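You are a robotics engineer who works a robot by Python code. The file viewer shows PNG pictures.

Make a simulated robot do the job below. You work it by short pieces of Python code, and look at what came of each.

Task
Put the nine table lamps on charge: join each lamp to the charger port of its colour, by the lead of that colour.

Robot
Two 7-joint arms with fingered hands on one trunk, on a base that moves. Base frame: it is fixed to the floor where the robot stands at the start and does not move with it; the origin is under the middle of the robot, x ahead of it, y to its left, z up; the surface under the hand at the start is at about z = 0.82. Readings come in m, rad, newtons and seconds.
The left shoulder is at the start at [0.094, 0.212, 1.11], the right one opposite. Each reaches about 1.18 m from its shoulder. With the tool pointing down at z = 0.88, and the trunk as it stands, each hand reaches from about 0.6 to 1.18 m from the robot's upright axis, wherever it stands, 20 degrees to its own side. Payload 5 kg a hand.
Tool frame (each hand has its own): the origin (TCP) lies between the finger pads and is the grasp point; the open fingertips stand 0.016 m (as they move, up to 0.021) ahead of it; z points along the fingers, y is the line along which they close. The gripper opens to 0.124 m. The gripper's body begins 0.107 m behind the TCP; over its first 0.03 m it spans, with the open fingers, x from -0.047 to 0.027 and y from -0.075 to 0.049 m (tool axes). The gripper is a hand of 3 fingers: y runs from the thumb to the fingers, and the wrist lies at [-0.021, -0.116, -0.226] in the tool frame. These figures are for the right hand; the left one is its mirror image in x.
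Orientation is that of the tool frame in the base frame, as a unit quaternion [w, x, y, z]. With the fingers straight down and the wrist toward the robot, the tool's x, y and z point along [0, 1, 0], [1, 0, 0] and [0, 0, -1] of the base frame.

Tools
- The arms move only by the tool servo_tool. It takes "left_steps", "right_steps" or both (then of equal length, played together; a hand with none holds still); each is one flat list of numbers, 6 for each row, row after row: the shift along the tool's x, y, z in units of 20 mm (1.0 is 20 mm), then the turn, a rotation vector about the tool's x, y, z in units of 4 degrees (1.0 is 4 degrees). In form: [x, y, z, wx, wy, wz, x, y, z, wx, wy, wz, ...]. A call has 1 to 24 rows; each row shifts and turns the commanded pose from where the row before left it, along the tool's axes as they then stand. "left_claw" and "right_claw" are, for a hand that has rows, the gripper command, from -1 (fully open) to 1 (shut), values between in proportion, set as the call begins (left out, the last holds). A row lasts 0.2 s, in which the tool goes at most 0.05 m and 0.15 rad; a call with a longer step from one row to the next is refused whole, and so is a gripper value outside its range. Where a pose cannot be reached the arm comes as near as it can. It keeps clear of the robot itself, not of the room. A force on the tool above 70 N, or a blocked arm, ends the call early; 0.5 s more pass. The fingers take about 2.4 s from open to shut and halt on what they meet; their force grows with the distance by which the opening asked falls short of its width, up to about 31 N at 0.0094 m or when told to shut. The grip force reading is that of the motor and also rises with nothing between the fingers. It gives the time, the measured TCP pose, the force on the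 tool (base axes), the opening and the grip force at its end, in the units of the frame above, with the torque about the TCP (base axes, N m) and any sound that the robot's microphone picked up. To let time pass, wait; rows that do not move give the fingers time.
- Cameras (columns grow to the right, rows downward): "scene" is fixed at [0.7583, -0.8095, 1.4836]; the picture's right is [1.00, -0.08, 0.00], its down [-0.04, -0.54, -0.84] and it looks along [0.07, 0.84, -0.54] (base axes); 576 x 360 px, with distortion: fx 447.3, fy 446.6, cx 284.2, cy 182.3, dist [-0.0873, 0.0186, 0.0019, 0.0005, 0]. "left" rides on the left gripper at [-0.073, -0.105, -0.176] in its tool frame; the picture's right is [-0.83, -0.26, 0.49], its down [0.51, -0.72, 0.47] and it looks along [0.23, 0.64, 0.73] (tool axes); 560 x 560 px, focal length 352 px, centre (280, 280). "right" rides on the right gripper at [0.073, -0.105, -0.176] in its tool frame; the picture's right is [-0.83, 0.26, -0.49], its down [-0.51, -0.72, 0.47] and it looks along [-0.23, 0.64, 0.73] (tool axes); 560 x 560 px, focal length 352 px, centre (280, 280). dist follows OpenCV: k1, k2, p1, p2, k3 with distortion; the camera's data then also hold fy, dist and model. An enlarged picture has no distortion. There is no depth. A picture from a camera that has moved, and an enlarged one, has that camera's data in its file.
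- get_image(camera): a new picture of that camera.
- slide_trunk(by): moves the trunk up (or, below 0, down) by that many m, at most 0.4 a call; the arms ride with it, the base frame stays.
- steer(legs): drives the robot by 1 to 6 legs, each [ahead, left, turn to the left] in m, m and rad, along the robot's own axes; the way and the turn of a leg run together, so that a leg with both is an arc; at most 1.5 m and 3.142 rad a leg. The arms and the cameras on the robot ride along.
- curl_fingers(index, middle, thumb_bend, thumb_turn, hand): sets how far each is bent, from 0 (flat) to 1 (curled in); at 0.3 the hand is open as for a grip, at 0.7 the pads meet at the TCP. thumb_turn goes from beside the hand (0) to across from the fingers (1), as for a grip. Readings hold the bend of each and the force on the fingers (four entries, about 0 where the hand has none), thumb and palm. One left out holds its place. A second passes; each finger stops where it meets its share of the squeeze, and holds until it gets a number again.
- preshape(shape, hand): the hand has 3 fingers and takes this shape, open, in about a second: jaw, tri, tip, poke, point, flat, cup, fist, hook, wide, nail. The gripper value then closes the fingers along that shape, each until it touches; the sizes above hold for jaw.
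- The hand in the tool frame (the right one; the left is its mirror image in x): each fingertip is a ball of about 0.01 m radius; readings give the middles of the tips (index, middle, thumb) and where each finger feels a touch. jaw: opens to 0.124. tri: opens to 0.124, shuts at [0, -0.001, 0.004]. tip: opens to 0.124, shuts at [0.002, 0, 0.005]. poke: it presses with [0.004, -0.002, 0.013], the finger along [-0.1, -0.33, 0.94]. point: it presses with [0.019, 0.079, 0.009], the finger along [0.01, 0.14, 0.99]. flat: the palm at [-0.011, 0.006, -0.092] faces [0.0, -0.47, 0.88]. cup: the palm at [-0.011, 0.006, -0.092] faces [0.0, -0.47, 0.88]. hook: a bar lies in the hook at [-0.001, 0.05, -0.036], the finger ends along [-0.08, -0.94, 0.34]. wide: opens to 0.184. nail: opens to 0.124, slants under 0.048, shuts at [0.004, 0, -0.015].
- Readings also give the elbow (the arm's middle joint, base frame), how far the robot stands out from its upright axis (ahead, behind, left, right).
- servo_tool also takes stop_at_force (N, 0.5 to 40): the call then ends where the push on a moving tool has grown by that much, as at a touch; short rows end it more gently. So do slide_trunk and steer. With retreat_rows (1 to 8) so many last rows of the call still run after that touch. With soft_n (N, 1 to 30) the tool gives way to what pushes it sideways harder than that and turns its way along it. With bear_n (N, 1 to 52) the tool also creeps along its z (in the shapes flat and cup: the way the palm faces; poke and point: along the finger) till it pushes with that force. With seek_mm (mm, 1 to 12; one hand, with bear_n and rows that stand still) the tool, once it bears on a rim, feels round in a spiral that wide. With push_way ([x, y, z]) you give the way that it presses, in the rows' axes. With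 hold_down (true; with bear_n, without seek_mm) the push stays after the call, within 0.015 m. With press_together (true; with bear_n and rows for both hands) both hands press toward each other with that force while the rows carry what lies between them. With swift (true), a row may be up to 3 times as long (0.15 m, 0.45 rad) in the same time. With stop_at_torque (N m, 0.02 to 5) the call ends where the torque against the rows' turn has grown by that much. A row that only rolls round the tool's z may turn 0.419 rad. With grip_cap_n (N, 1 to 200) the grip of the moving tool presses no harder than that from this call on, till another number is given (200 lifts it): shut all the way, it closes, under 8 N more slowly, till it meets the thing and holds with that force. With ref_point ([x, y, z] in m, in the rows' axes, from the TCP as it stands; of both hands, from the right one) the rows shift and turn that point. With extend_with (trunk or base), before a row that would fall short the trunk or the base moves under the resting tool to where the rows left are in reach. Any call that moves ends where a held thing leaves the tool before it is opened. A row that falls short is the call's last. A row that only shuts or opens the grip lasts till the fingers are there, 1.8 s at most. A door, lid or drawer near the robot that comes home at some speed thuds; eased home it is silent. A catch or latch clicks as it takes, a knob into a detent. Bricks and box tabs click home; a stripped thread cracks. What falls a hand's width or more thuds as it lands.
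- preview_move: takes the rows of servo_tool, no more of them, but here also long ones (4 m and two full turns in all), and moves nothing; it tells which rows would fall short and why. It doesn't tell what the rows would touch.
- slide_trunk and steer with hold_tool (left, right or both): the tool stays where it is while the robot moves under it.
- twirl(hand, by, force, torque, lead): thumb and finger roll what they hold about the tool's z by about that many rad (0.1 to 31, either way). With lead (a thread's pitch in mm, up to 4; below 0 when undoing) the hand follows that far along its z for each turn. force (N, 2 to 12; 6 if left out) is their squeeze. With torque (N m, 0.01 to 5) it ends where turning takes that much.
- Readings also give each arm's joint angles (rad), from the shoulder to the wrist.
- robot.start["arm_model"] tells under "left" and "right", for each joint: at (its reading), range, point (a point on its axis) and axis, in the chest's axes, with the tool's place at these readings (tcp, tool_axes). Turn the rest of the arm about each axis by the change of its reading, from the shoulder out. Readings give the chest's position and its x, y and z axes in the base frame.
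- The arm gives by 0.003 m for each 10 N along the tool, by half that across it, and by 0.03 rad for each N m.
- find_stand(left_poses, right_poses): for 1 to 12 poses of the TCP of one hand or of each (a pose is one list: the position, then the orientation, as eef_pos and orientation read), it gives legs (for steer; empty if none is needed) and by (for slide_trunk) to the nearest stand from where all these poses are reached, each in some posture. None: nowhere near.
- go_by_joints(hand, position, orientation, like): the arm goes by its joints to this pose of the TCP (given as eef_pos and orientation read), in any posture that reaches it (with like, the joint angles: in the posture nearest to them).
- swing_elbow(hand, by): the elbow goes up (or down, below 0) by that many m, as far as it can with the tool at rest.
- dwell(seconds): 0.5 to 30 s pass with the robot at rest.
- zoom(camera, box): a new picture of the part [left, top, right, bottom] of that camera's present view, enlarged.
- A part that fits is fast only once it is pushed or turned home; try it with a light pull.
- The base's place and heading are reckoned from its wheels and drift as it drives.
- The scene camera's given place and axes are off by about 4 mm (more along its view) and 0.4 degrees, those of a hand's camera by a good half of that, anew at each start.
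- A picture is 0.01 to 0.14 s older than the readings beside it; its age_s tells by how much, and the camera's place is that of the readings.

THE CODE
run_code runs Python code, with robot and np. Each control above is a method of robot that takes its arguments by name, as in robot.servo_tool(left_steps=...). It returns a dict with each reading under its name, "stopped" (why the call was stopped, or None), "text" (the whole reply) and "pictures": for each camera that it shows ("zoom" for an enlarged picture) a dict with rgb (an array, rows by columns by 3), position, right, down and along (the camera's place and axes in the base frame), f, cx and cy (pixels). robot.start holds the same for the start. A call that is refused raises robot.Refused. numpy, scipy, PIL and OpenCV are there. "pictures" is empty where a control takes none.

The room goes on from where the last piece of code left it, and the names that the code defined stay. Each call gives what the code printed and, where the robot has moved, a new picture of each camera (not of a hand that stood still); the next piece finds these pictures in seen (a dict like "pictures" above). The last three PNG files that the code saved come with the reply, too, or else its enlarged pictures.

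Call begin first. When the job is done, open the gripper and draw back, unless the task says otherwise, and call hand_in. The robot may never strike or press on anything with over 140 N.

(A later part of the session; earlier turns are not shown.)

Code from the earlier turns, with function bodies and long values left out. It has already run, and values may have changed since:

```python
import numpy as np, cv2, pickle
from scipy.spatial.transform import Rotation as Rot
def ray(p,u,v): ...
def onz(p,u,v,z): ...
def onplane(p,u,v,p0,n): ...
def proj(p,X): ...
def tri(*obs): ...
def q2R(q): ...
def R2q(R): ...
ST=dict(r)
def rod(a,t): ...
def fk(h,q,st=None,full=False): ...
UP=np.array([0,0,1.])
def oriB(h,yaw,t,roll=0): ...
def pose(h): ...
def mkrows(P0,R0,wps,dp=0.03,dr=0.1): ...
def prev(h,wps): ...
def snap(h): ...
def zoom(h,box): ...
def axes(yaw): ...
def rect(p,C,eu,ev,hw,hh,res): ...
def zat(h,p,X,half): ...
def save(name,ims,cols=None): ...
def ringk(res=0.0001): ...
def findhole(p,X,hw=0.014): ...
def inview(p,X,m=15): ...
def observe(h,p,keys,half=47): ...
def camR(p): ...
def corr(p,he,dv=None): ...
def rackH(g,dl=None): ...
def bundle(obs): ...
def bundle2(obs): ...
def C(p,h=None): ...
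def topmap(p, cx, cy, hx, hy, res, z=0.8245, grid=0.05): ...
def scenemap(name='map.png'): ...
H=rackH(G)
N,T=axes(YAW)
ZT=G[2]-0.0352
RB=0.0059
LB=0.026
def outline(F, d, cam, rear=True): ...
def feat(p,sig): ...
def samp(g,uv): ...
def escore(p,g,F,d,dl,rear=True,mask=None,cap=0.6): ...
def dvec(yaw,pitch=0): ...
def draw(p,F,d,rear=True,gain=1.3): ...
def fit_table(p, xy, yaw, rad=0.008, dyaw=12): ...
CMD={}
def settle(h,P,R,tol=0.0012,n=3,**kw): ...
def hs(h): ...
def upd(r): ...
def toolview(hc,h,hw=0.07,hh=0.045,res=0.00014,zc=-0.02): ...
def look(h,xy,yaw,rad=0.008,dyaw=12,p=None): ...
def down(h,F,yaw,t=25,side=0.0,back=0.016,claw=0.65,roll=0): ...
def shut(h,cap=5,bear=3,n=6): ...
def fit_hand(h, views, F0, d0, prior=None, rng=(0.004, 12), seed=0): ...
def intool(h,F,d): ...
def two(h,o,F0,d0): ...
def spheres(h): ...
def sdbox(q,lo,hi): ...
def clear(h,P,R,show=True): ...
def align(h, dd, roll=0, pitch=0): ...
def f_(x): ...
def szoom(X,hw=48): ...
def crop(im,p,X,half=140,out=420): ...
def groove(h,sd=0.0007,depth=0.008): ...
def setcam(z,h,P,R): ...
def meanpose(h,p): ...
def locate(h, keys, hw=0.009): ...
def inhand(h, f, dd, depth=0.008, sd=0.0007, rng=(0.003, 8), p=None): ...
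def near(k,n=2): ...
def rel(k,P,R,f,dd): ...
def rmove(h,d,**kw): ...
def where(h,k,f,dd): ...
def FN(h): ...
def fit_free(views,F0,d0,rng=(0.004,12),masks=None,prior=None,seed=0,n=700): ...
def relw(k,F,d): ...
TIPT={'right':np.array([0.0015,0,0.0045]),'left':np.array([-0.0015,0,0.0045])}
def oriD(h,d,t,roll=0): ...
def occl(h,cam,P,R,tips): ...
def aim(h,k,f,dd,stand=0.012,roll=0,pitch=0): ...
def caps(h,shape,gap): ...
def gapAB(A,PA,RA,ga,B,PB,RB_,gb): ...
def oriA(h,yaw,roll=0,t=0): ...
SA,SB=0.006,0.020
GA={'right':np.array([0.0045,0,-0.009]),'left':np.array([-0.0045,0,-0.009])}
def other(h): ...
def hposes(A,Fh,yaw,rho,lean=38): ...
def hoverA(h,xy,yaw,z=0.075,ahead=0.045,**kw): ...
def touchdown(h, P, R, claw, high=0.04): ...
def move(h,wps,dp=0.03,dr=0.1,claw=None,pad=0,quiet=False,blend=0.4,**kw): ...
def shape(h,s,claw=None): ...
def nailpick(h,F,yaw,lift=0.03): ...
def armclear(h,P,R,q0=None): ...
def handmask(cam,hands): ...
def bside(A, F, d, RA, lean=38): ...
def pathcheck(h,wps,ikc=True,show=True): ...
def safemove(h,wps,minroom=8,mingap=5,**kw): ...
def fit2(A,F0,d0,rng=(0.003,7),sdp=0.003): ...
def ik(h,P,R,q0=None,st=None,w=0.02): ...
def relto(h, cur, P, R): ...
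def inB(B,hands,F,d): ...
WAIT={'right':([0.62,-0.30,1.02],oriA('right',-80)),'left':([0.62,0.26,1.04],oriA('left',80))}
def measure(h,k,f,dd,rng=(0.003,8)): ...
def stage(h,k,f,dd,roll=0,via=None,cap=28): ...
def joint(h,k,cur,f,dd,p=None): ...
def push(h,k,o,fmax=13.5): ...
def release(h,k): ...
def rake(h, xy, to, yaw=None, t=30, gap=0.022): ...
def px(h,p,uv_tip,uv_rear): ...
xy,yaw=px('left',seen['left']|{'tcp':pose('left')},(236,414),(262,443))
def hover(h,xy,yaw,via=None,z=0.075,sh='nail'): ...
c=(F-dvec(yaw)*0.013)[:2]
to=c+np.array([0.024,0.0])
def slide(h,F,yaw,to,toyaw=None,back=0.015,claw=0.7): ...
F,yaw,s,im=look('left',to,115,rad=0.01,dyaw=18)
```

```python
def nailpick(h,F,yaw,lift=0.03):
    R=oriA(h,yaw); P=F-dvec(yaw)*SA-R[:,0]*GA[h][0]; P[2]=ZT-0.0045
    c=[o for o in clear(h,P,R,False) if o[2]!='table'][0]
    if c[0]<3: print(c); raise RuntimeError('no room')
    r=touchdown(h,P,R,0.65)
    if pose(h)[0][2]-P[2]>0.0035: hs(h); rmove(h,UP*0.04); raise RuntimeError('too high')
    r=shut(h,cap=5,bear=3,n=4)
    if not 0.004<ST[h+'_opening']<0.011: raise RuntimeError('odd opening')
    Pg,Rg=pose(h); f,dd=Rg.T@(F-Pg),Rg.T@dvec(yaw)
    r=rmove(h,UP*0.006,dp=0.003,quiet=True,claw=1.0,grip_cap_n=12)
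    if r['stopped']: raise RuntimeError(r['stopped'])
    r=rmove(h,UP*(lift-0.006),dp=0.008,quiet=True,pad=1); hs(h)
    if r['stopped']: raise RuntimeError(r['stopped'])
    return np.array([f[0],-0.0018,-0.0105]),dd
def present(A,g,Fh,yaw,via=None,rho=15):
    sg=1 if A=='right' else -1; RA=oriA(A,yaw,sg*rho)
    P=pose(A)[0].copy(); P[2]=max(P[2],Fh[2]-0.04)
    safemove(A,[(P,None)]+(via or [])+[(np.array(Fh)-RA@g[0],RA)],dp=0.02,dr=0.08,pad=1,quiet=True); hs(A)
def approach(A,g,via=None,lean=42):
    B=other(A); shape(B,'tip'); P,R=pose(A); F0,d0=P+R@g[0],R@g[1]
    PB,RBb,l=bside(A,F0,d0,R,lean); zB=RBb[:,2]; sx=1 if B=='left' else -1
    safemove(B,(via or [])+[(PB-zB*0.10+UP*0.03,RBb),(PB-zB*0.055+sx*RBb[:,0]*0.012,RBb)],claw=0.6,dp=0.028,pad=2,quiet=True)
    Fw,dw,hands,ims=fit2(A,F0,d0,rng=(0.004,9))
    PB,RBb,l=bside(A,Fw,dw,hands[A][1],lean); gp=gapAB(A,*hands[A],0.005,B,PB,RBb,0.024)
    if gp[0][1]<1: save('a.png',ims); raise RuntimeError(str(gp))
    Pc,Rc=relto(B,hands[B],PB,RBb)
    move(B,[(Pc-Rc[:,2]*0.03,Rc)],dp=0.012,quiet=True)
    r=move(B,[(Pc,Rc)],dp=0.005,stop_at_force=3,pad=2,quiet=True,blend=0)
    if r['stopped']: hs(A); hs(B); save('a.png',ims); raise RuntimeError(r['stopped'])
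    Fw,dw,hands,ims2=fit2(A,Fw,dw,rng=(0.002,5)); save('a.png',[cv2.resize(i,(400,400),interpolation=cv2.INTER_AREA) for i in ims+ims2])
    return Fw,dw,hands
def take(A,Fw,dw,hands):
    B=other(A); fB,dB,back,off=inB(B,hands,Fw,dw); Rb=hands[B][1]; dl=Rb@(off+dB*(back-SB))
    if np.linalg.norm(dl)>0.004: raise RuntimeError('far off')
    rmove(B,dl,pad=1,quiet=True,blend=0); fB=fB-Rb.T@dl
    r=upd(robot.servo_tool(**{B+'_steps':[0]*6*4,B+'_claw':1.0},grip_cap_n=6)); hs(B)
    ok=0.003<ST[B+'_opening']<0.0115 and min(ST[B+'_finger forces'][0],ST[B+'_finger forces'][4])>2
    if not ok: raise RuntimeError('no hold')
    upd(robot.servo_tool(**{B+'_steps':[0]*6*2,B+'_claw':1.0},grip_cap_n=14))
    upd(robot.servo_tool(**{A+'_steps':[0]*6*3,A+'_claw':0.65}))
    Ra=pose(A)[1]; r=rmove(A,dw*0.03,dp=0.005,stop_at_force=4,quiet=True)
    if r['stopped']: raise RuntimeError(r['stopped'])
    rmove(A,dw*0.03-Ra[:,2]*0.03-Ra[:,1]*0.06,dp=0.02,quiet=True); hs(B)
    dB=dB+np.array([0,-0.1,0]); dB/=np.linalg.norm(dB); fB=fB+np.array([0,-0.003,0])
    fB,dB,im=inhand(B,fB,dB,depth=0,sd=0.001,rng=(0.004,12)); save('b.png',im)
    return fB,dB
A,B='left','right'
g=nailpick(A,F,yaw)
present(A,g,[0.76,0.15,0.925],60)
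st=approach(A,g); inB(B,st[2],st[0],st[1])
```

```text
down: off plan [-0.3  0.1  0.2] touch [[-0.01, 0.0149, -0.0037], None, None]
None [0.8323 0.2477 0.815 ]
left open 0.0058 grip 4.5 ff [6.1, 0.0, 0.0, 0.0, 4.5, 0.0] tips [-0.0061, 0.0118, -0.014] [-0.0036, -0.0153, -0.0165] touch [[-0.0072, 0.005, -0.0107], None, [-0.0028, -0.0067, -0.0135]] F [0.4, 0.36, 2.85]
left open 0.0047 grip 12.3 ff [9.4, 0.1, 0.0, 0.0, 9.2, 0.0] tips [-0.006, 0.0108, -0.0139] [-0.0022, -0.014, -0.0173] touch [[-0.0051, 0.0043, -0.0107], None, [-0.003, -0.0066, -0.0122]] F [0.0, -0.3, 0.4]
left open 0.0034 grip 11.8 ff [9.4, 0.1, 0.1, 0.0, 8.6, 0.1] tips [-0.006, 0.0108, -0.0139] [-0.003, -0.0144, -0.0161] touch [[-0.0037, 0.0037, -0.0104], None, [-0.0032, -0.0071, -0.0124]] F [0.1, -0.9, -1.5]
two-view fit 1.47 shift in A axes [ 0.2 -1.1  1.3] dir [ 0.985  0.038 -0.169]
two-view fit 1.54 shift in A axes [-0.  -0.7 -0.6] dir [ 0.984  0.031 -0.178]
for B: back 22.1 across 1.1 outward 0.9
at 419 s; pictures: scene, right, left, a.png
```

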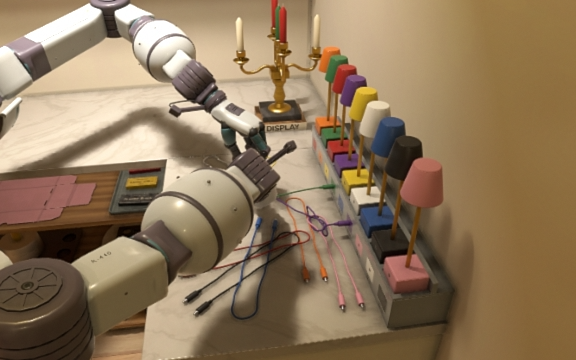

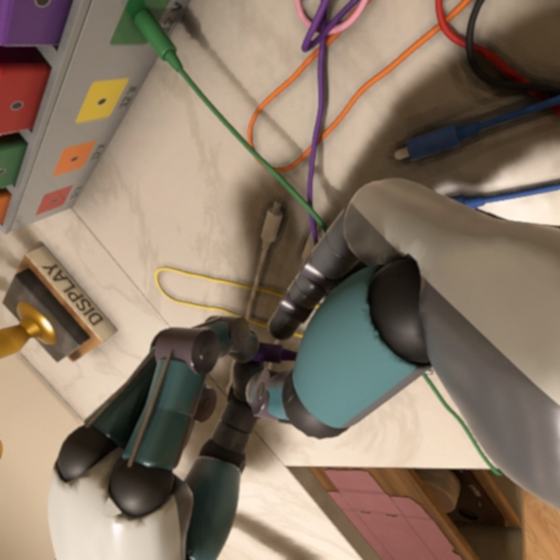

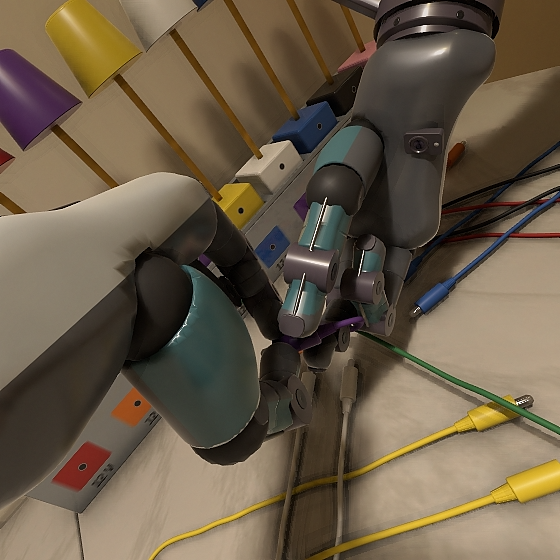

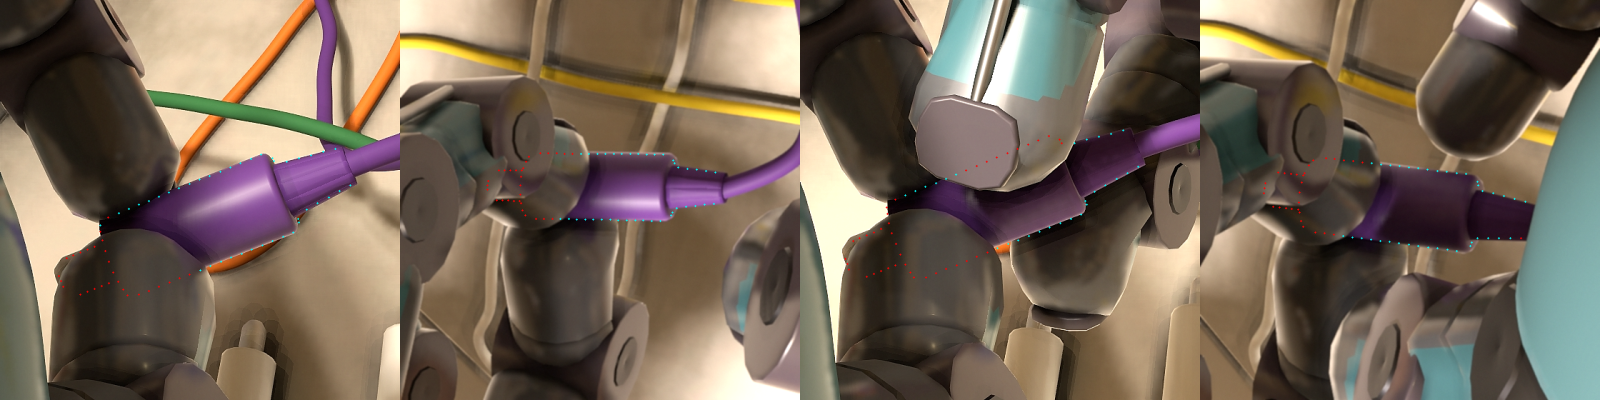

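```python
fB,dB=take(A,*st)
safemove(A,[WAIT[A]],quiet=True)
k='Lpurple'
cur,fB,dB,o,im=stage(B,k,fB,dB,roll=20)
f2,d2,o2,ims=joint(B,k,cur,fB,dB); save('a.png',ims); print(ST[B+'_joint angles'])
```

```text
for B: back 22.1 across 1.1 outward 0.9
right open 0.0048 grip 6.0 ff [7.0, 0.0, 0.1, 0.0, 6.1, 0.0] tips [0.0028, 0.0124, 0.0059] [-0.0007, -0.0144, 0.0042] touch [[0.0034, 0.005, 0.0058], None, [0.0003, -0.0068, 0.0028]] F [-0.1, -0.52, -0.08]
right open 0.0037 grip 13.4 ff [14.5, 0.1, 0.1, 0.1, 14.5, 0.0] tips [0.0028, 0.0124, 0.0059] [-0.0013, -0.0137, 0.003] touch [[0.0021, 0.0049, 0.0069], None, [0.0002, -0.0061, 0.0035]] F [-1.2, 0.0, 0.4]
fit 0.64 in tool: front [ 0.0152 -0.003   0.016 ] dir [ 0.7788 -0.1372  0.6121] lean 38.2 side -7.9 back 18.7 off [-0.1  0.2  0.1]
clear [(19, 'thk', 'base'), (22, 'dip', 'base'), (24, 'dip', 'rack'), (33, 'cam', 'shade')] [(86, 'mpip', 'table')]
right open 0.0019 grip 28.0 ff [28.7, 0.0, 0.1, 0.0, 28.6, 0.1] tips [0.0035, 0.0108, 0.0055] [-0.0036, -0.0127, 0.0024] touch [[0.0019, 0.0048, 0.0054], None, [-0.0003, -0.0058, 0.004]] F [0.05, 0.09, -0.08]
sockets ['Pyellow', 'Lred', 'Lpurple', 'Pblue', 'Lyellow', 'Lwhite'] shift [-0.1  0.6  0.5] res 0.6
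fit 0.78 in tool: front [ 0.0136 -0.0062  0.0156] dir [ 0.7299 -0.2774  0.6247] lean 40.6 side -16.1 back 18.8 off [ 0. -0. -0.]
pin tip (in,left,up) mm [-16.1   4.3   0.3] yaw 8.3 pitch 1.0
clear [(14, 'thk', 'base'), (21, 'cam', 'shade'), (27, 'dip', 'base'), (29, 'dip', 'rack')] [(86, 'mpip', 'table')]
sockets ['Pyellow', 'Lred', 'Lpurple', 'Lyellow', 'Lwhite'] shift [ 0.8  1.  -0. ] res 0.6
fit 0.72 in tool: front [ 0.014  -0.006   0.0153] dir [ 0.7386 -0.2702  0.6176] lean 39.9 side -15.7 back 18.3 off [-0.1 -0.1  0. ]
pin tip (in,left,up) mm [-11.3  -0.3  -0.5] yaw -0.7 pitch 0.2
joint fit 1.27, scene points 32 moved in tool [-0.8  1.3  2.4] pin tip (in,left,up) mm [-10.7  -1.1  -3.5] yaw -1.4 pitch -2.1
[2.414, -0.047, -1.962, 1.115, -1.731, 1.59, 0.093]
at 436 s; pictures: scene, right, left, b.png, a.png
```

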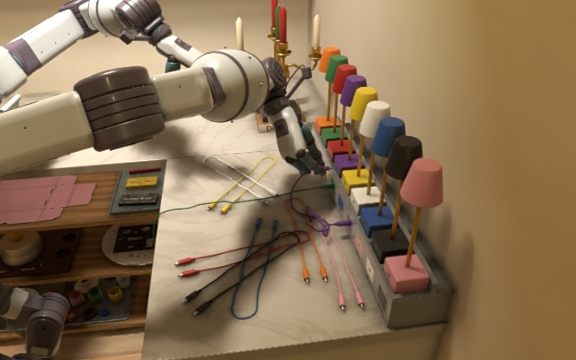

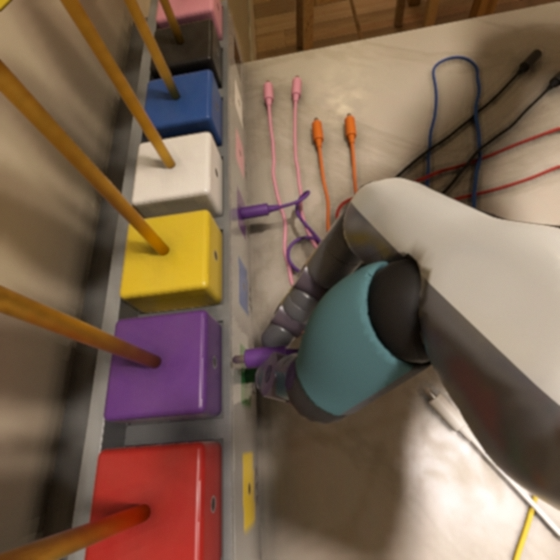

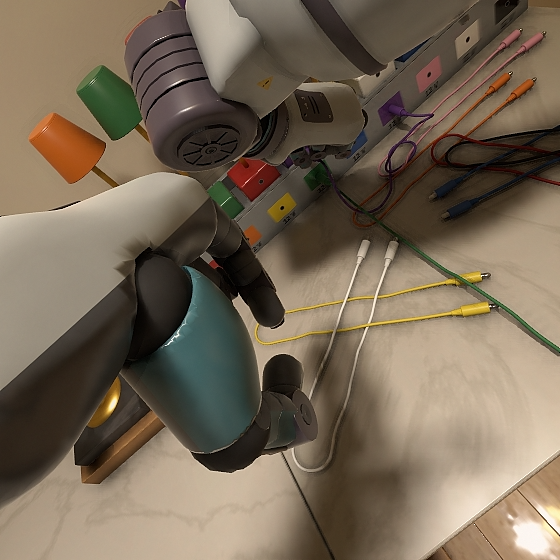

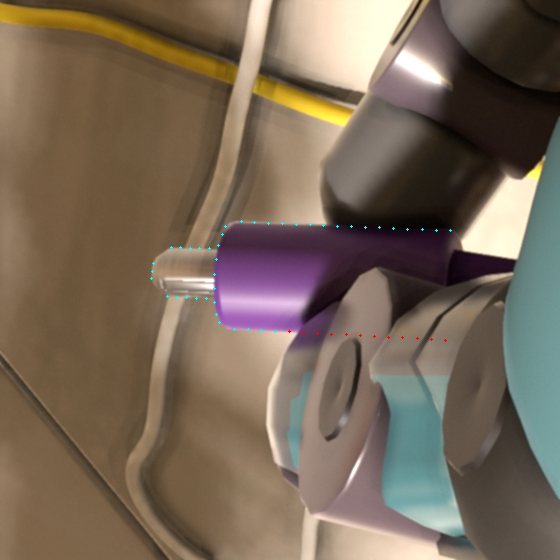

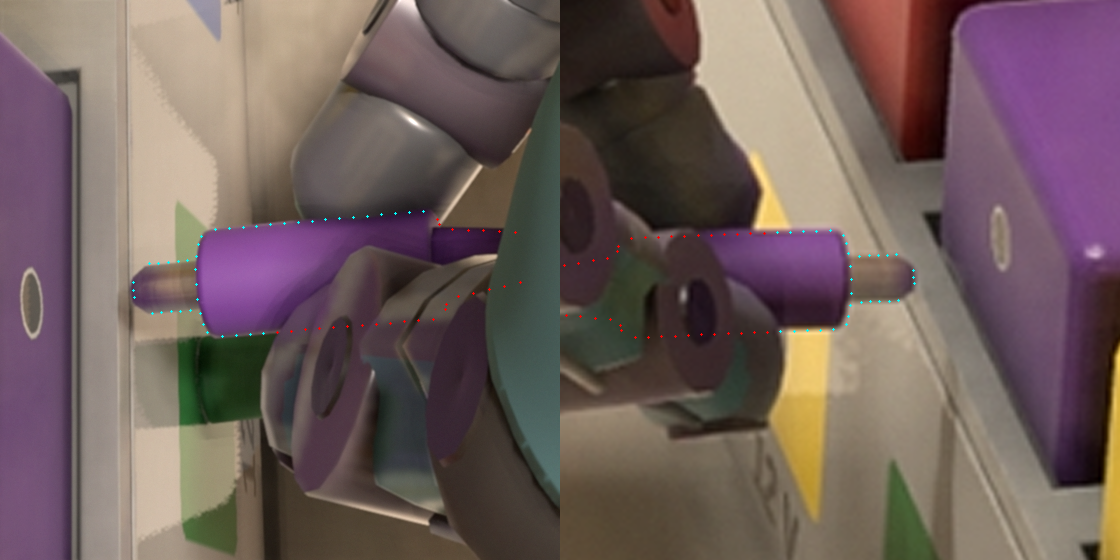

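```python
r=rmove(B,N*0.004-T*o2[1]-UP*o2[2],dp=0.003,pad=2,quiet=True,blend=0)
cur,fB,dB,o,im=measure(B,k,f2,d2); f2,d2,o2,ims=joint(B,k,cur,fB,dB); save('a.png',ims)
ok=push(B,k,o2); print(ok)
z=zoom(B,[190,290,310,410]); z=szoom(H[k])
```

```text
sockets ['Pyellow', 'Lred', 'Lpurple', 'Lyellow', 'Lwhite'] shift [0.4 1.1 0.1] res 0.5
fit 0.74 in tool: front [ 0.0143 -0.0062  0.015 ] dir [ 0.7379 -0.2589  0.6233] lean 40.2 side -15.0 back 17.6 off [-0.   0.1  0.1]
pin tip (in,left,up) mm [-7.9  0.2  3.9] yaw -1.2 pitch -0.2
joint fit 1.23, scene points 34 moved in tool [-0.8  1.4  2.6] pin tip (in,left,up) mm [-7.3 -0.6  0.7] yaw -1.6 pitch -1.9
['0.3:0.8(0.8,0.4)', '2.3:3.3(1.2,0.3)', '3.5:5.8(-0.2,0.1)', '4.0:8.6(-0.2,-0.0)', '5.1:10.8(-1.0,-0.4)', '6.2:13.0(-1.1,-0.7)', '6.1:13.4(-1.5,-0.9)', '6.6:16.4(-2.2,-0.9)']
right open 0.0017 grip 28.2 ff [31.8, 0.0, 0.1, 0.1, 28.2, 0.1] tips [0.0032, 0.0117, 0.0059] [-0.0004, -0.0124, 0.0022] touch [[0.0021, 0.0065, 0.006], None, [0.0001, -0.0055, 0.0032]] F [-16.28, -3.16, -0.94]
False
at 448 s; pictures: scene, right, a.png
```

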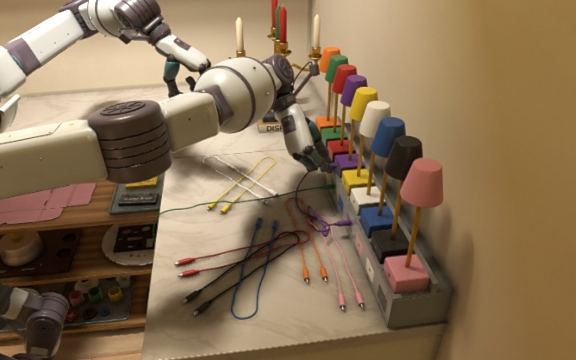

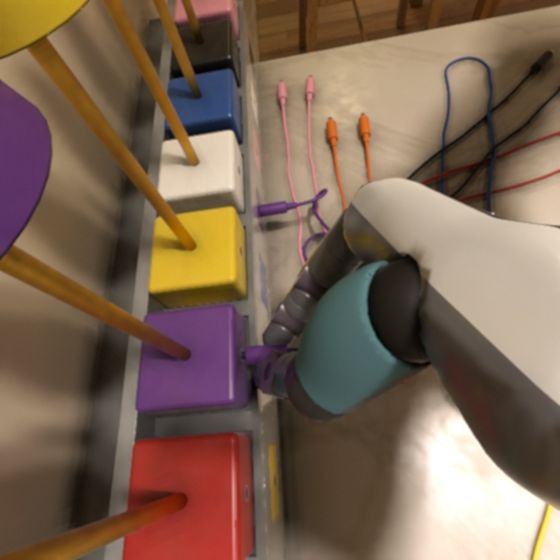

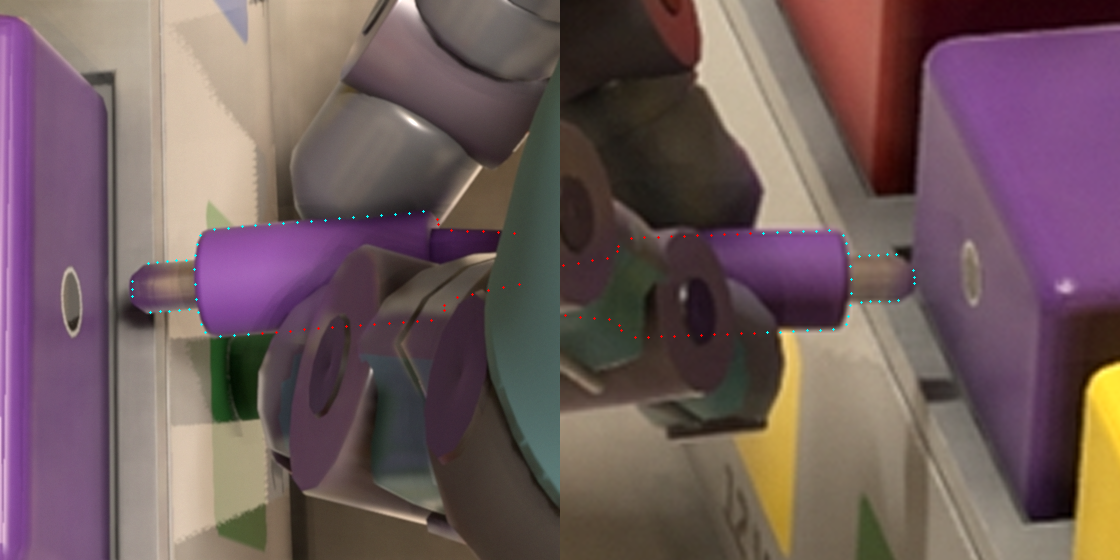

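```python
z=zoom(B,[200,305,300,405]); z2=szoom(H[k]); r=upd(robot.dwell(seconds=0.5)); print(FN(B)); hs(B)
save('a.png',[z['rgb'],crop(z2['rgb'],z2,H[k],80,560)])
```

```text
[-16.6559  -1.9053  -0.97  ]
right open 0.0017 grip 28.0 ff [31.9, 0.1, 0.1, 0.1, 28.0, 0.0] tips [0.0032, 0.0117, 0.0059] [-0.0004, -0.0124, 0.0022] touch [[0.002, 0.0065, 0.0056], None, [0.0, -0.0053, 0.0021]] F [-16.51, -2.91, -0.97]
at 448 s; pictures: scene, a.png
```

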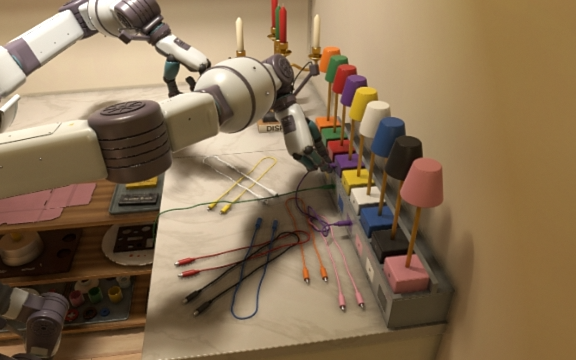

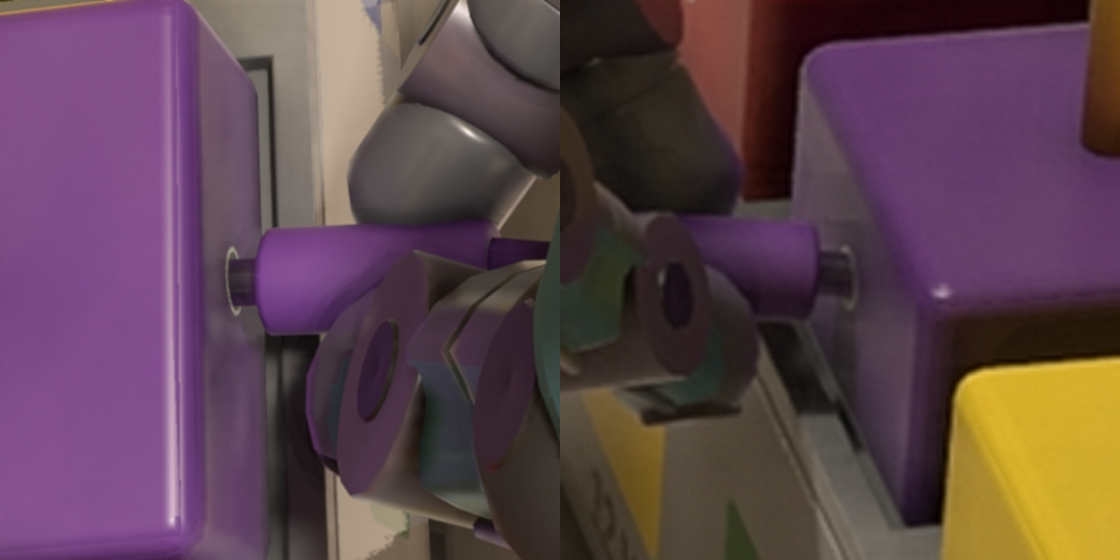

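```python
P0=pose(B)[0]
for i in range(5):
    F=FN(B); lat=np.clip(np.array([F[1],F[2]])/3000,-0.0007,0.0007)
    r=rmove(B,T*lat[0]+UP*lat[1]+N*(0.0007 if i else 0),dp=0.001,pad=3,quiet=True,blend=0); print(((pose(B)[0]-P0)@N*1000).round(1),FN(B).round(1),r.get('heard'))
    if r.get('heard') or FN(B)[0]<-21: break
hs(B); z=zoom(B,[200,305,300,405]); z2=szoom(H[k]); save('a.png',[z['rgb'],crop(z2['rgb'],z2,H[k],80,560)])
```

```text
0.8 [-15.4  -0.1  -0.2] None
right at [0.9445 0.1248 0.9206] err [-6.9  1.3  1.8] rot [-0.1  0.4 -0. ] F [-17.53, -1.73, -0.34] stop  q [ 2.27 -0.05 -1.72  1.02 -1.98  1.72 -0.01] elb [ 0.57 -0.15  1.15]
0.2 [-17.6  -0.7  -0.3] None
!! heard: snap
5.0 [-13.   -1.1   0.1] snap
right open 0.0017 grip 28.0 ff [28.6, 0.0, 0.0, 0.1, 27.4, 0.1] tips [0.0032, 0.0117, 0.0059] [-0.0036, -0.0119, 0.0031] touch [[0.0017, 0.0062, 0.0052], None, [-0.0022, -0.0051, 0.0027]] F [-12.92, -1.85, 0.06]
at 451 s; pictures: scene, right, a.png
```

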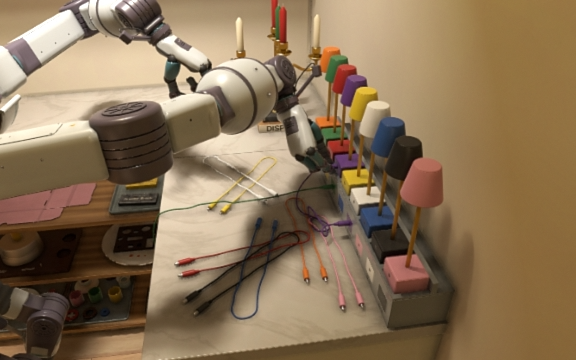

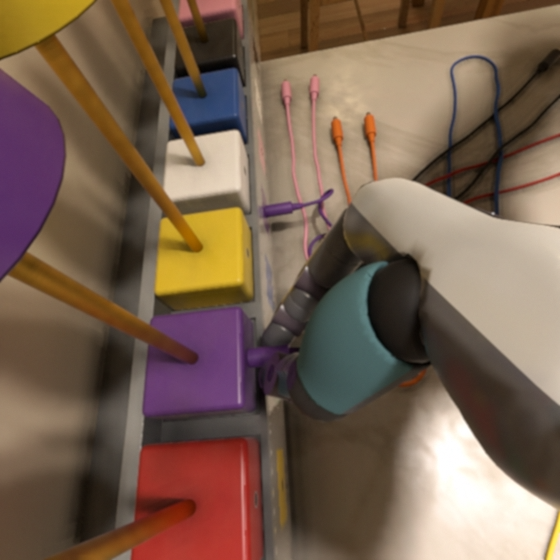

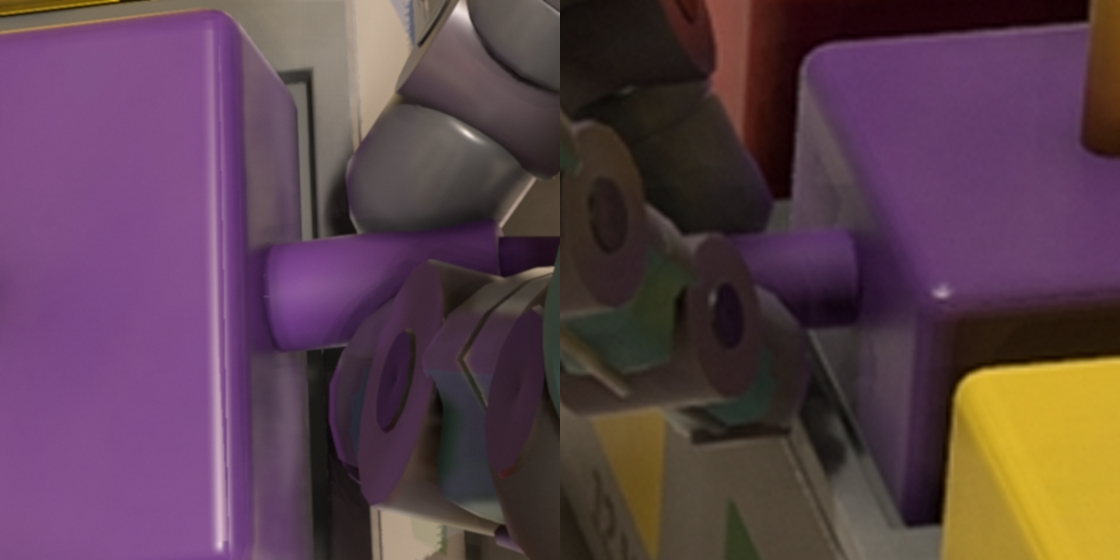

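```python
def push(h,k,o,fmax=24):
    P0=pose(h)[0]; log=[]; heard=[]
    def depth(): return (o[0]+(pose(h)[0]-P0)@N)*1000
    def step(mm,lat=(0,0)):
        r=rmove(h,N*mm/1000+T*lat[0]+UP*lat[1],dp=0.001,pad=3,quiet=True,blend=0,warn=0.012); F=FN(h); log.append('%.1f:%.1f(%.1f,%.1f)'%(depth(),-F[0],F[1],F[2]))
        if r.get('heard'): heard.append(r['heard'])
        if r['stopped']: print(log); raise RuntimeError(r['stopped'])
        return F
    rmove(h,N*(-o[0]-0.003)-T*o[1]-UP*o[2],dp=0.004,pad=1,quiet=True,blend=0)
    tot=1.5; F=step(4.5)
    while tot<26:
        lat=np.clip(F[1:]/4000,-0.0006,0.0006)*(np.abs(F[1:])>0.6)*(depth()>2)
        mm=2 if -F[0]<11 else 1.2
        F=step(mm,lat); tot+=mm
        if -F[0]>8 and depth()<2.0: print(log); print('on the rim'); return False
        if -F[0]>fmax or (heard and -F[0]>11.5): break
    print(log,heard); hs(h)
    return any('snap' in x for x in heard)
def move(h,wps,dp=0.03,dr=0.1,claw=None,pad=0,quiet=False,blend=0.4,warn=0.007,**kw):
    P0,R0=CMD.get(h) or pose(h)
    rows=mkrows(P0,R0,wps,dp,dr)+[np.zeros(6)]*pad
    Pc,Rc=P0,R0
    for a,b in wps:
        if a is not None: Pc=np.asarray(a,float)
        if b is not None: Rc=b
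    for i in range(0,len(rows),24):
        a={h+'_steps':[float(x) for x in np.concatenate(rows[i:i+24])]}
        if claw is not None: a[h+'_claw']=claw
        r=upd(robot.servo_tool(**a,**kw))
        if r.get('heard'): print('!! heard',r['heard'])
        if r['stopped']: break
    P,R=pose(h); w=Rot.from_matrix(R@Rc.T).as_rotvec()
    if r['stopped'] or 'bear_n' in kw or 'soft_n' in kw or np.linalg.norm(P-Pc)>0.014: CMD[h]=(P,R)
    else: CMD[h]=(Pc+blend*(P-Pc),Rot.from_rotvec(w*blend).as_matrix()@Rc)
    expected=r['stopped'] and 'as much as was asked' in r['stopped'] and quiet
    if not expected and (not quiet or r['stopped'] or np.linalg.norm(P-Pc)>warn or np.linalg.norm(w)>0.03):
        print(h,'at',P,'err',((P-Pc)*1000).round(1),'rot',np.degrees(w).round(1),'F',r.get(h+'_mean force',r[h+'_wrist_force']),'stop',(r['stopped'] or '')[:90],'q',np.round(r[h+'_joint angles'],2),'elb',np.round(r[h+'_elbow'],2))
    return r
im=release(B,k); save('a.png',im)
safemove('right',[([0.72,-0.02,1.0],oriB('right',50,25)),([0.56,-0.10,0.98],oriA('right',-70))],quiet=True,pad=2)
scenemap()
```

```text
after easing [5.  0.  0.3]
at 463 s; pictures: scene, right, a.png, map.png
```

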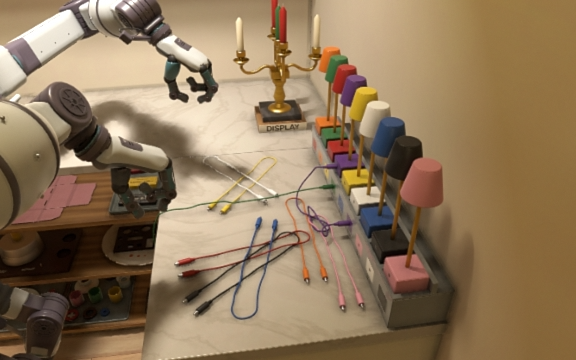

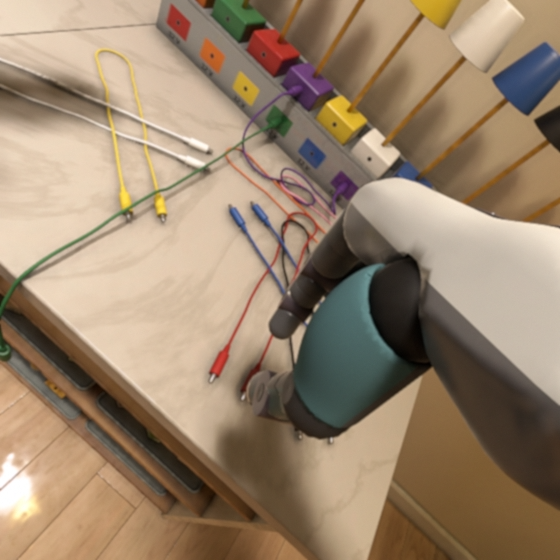

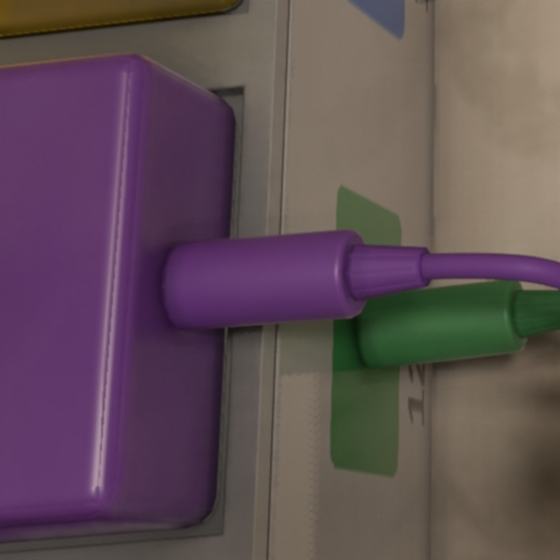

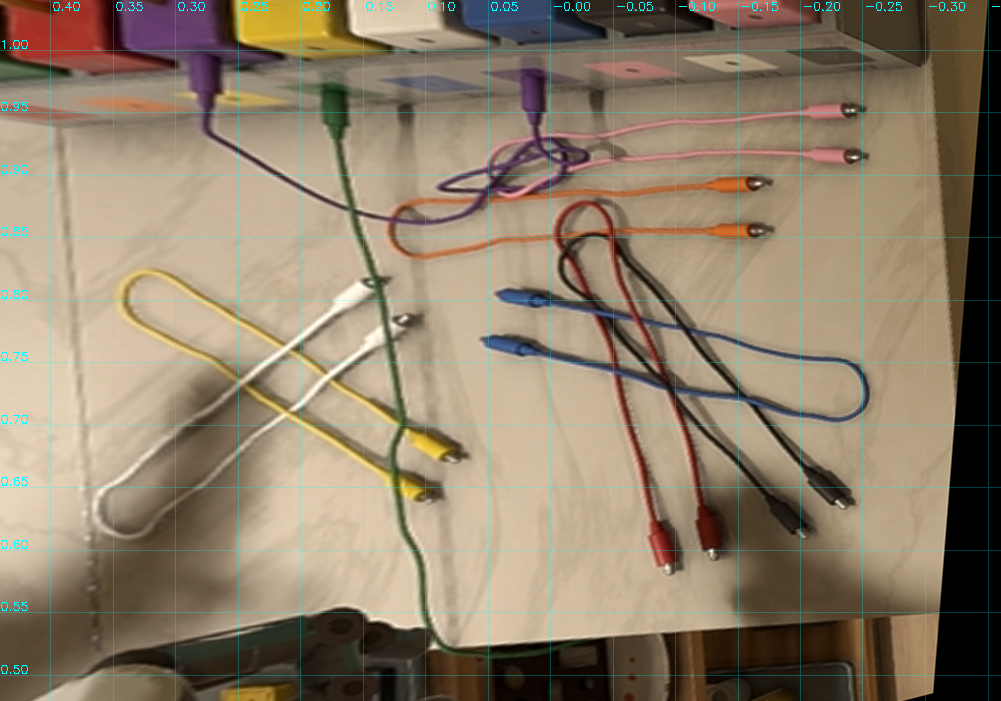

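```python
def release(h,k):
    for i in range(4):
        F=-FN(h)[0]
        if F<2.5: break
        rmove(h,-N*min(0.003,F/4500),dp=0.002,pad=2,quiet=True,blend=0,warn=0.012)
    print('after easing',FN(h).round(1))
    upd(robot.servo_tool(**{h+'_steps':[0]*6*3,h+'_claw':0.6})); CMD[h]=pose(h)
    r=rmove(h,-N*0.012+UP*0.028,dp=0.006,stop_at_force=4,quiet=True)
    if r['stopped']: raise RuntimeError(r['stopped'])
    rmove(h,-N*0.06+UP*0.025,dp=0.02,pad=2,quiet=True)
    z=zat(h,snap(h),H[k]-N*0.015,50); return z['rgb']
A,B='right','left'
hover(A,(0.857,-0.152),-90,via=[([0.75,-0.18,0.97],oriA(A,-90))],sh='tip')
F,yaw,s,im=look(A,(0.857,-0.152),-90,rad=0.01)
if s>0.6:
    to=np.array([0.825,-0.19]); slide(A,F,yaw,to,-95)
    hover(A,to,-95); F,yaw,s,im2=look(A,to,-95,rad=0.01,dyaw=18); save('a.png',[im,im2])
```

```text
q [2.396, 0.81, -1.861, 1.74, -2.014, 1.052, -2.053]
plug front [ 0.8587 -0.1646  0.8252] yaw -91.6 score 0.85
down: off plan [1.2 0.1 0.8] touch [[0.0063, 0.0212, 0.0173], None, None]
None [ 0.8607 -0.152   0.8375]
right open 0.0 grip 3.8 ff [6.3, 0.0, 0.0, 0.0, 5.1, 0.0] tips [0.0041, 0.0051, 0.0054] [0.0004, -0.0169, 0.0041] touch [[0.0032, 0.0003, 0.0085], None, [0.0004, -0.01, 0.0082]] F [1.22, 0.01, 2.86]
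right open 0.0 grip 4.7 ff [10.5, 0.1, 0.0, 0.0, 0.1, 0.0] tips [0.004, 0.0032, 0.0052] [0.0, -0.012, 0.004] touch [[0.003, -0.0013, 0.0087], None, None] F [1.6, 0.5, 5.9]
q [2.395, 0.909, -1.833, 1.857, -2.072, 1.148, -1.955]
plug front [ 0.8238 -0.198   0.8252] yaw -93.8 score 0.86
at 483 s; pictures: scene, right, a.png
```

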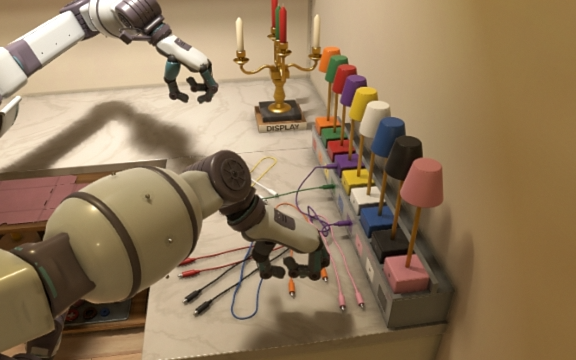

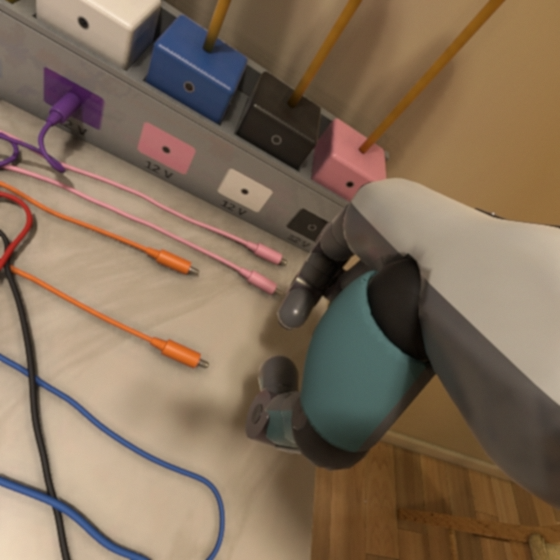

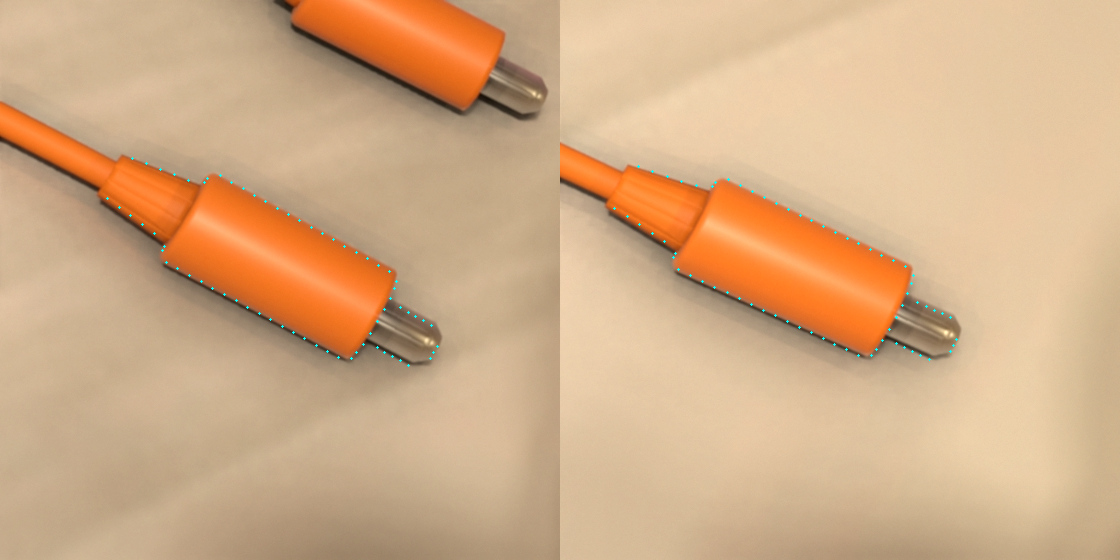

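```python
ZT=0.8200
def look(h,xy,yaw,rad=0.008,dyaw=12,p=None):
    p=p or snap(h); cur=meanpose(h,p); pc=setcam(p,h,*cur)
    z=setcam(zat(h,pc,np.r_[xy,ZT+RB],47),h,*cur); F,yaw,s,im=fit_table(z,xy,yaw,rad,dyaw); print('plug front',F,'yaw %.1f score %.2f'%(yaw,s)); return F,yaw,s,im
F,yaw,s,im=look(A,to,-94)
g=nailpick(A,F,yaw,lift=0.02)
P,R=pose(A)
r=move(A,[(P+np.array([-0.02,-0.26,0.01]),R)],dp=0.015,stop_at_force=3); hs(A)
scenemap()
```

```text
plug front [ 0.824  -0.1977  0.8259] yaw -93.8 score 0.86
down: off plan [-0.6  0.9 -0.1] touch [[0.0094, 0.0151, -0.0054], None, None]
None [ 0.8236 -0.1955  0.8152]
right open 0.006 grip 5.3 ff [5.5, 0.1, 0.1, 0.1, 3.6, 0.0] tips [0.0049, 0.0112, -0.0152] [0.0035, -0.0151, -0.0174] touch [[0.0073, 0.0047, -0.0113], None, [0.004, -0.0073, -0.0145]] F [0.72, -0.44, 3.25]
right open 0.0046 grip 12.0 ff [9.8, 0.0, 0.0, 0.1, 9.7, 0.1] tips [0.0063, 0.0101, -0.0154] [0.0035, -0.0151, -0.0174] touch [[0.0045, 0.004, -0.0119], None, [0.003, -0.007, -0.0144]] F [-0.1, 0.5, -0.4]
right at [ 0.8008 -0.4555  0.8429] err [-2.5  0.5 -0.6] rot [ 0.4  0.2 -0.1] F [0.3, 1.0, 0.1] stop  q [ 2.37  1.23 -1.88  1.75 -1.96  0.91 -2.39] elb [ 0.28 -0.65  1.13]
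right open 0.0042 grip 11.6 ff [9.7, 0.1, 0.0, 0.0, 9.7, 0.0] tips [0.006, 0.0116, -0.0141] [0.0039, -0.0149, -0.0156] touch [[0.0034, 0.0045, -0.0115], None, [0.0043, -0.0066, -0.013]] F [0.3, 1.0, 0.1]
at 504 s; pictures: scene, right, map.png
```

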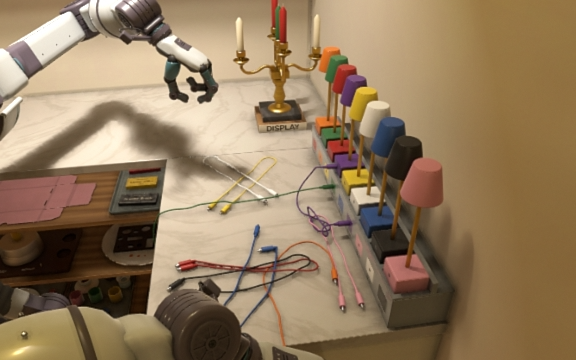

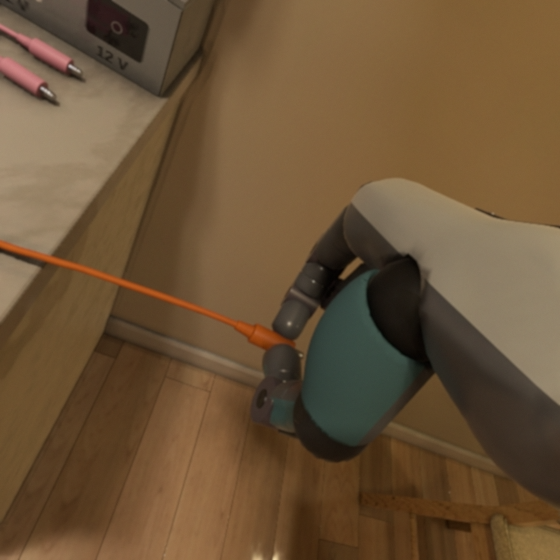

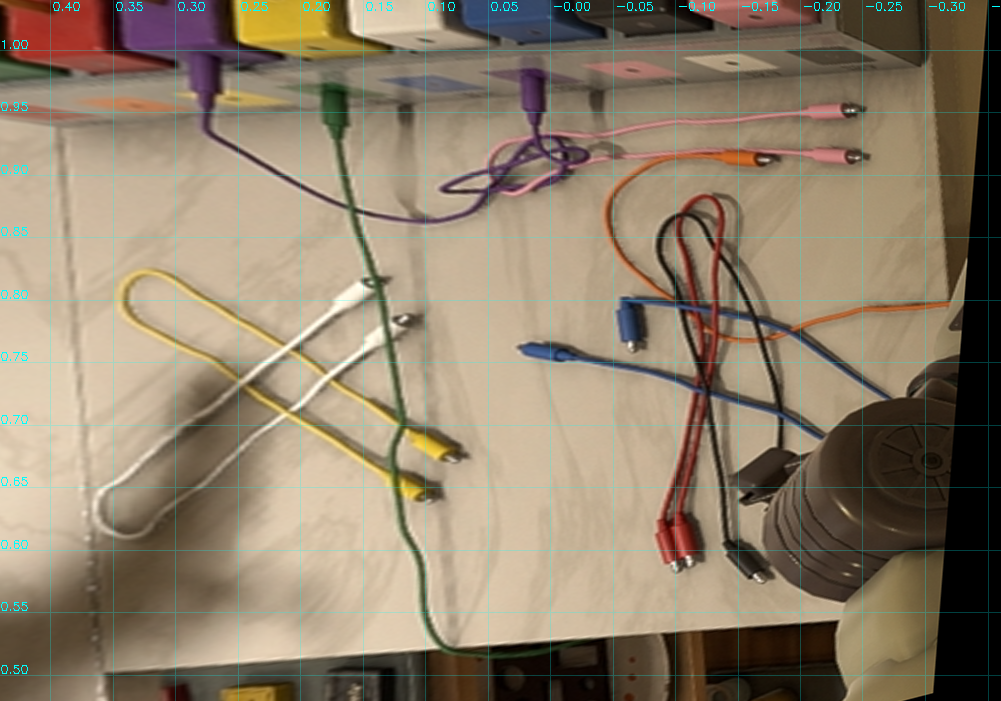

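```python
safemove('left',[([0.68,0.08,1.0],oriB('left',-120,25))],quiet=True,pad=2)
p=snap('left'); z=C(zat('left',p,np.array([0.76,-0.17,0.82]),120)); save('a.png',z['rgb']); save('b.png',topmap(z,0.76,-0.16,0.22,0.2,0.0005))
```

```text
at 506 s; pictures: scene, left, a.png, b.png
```

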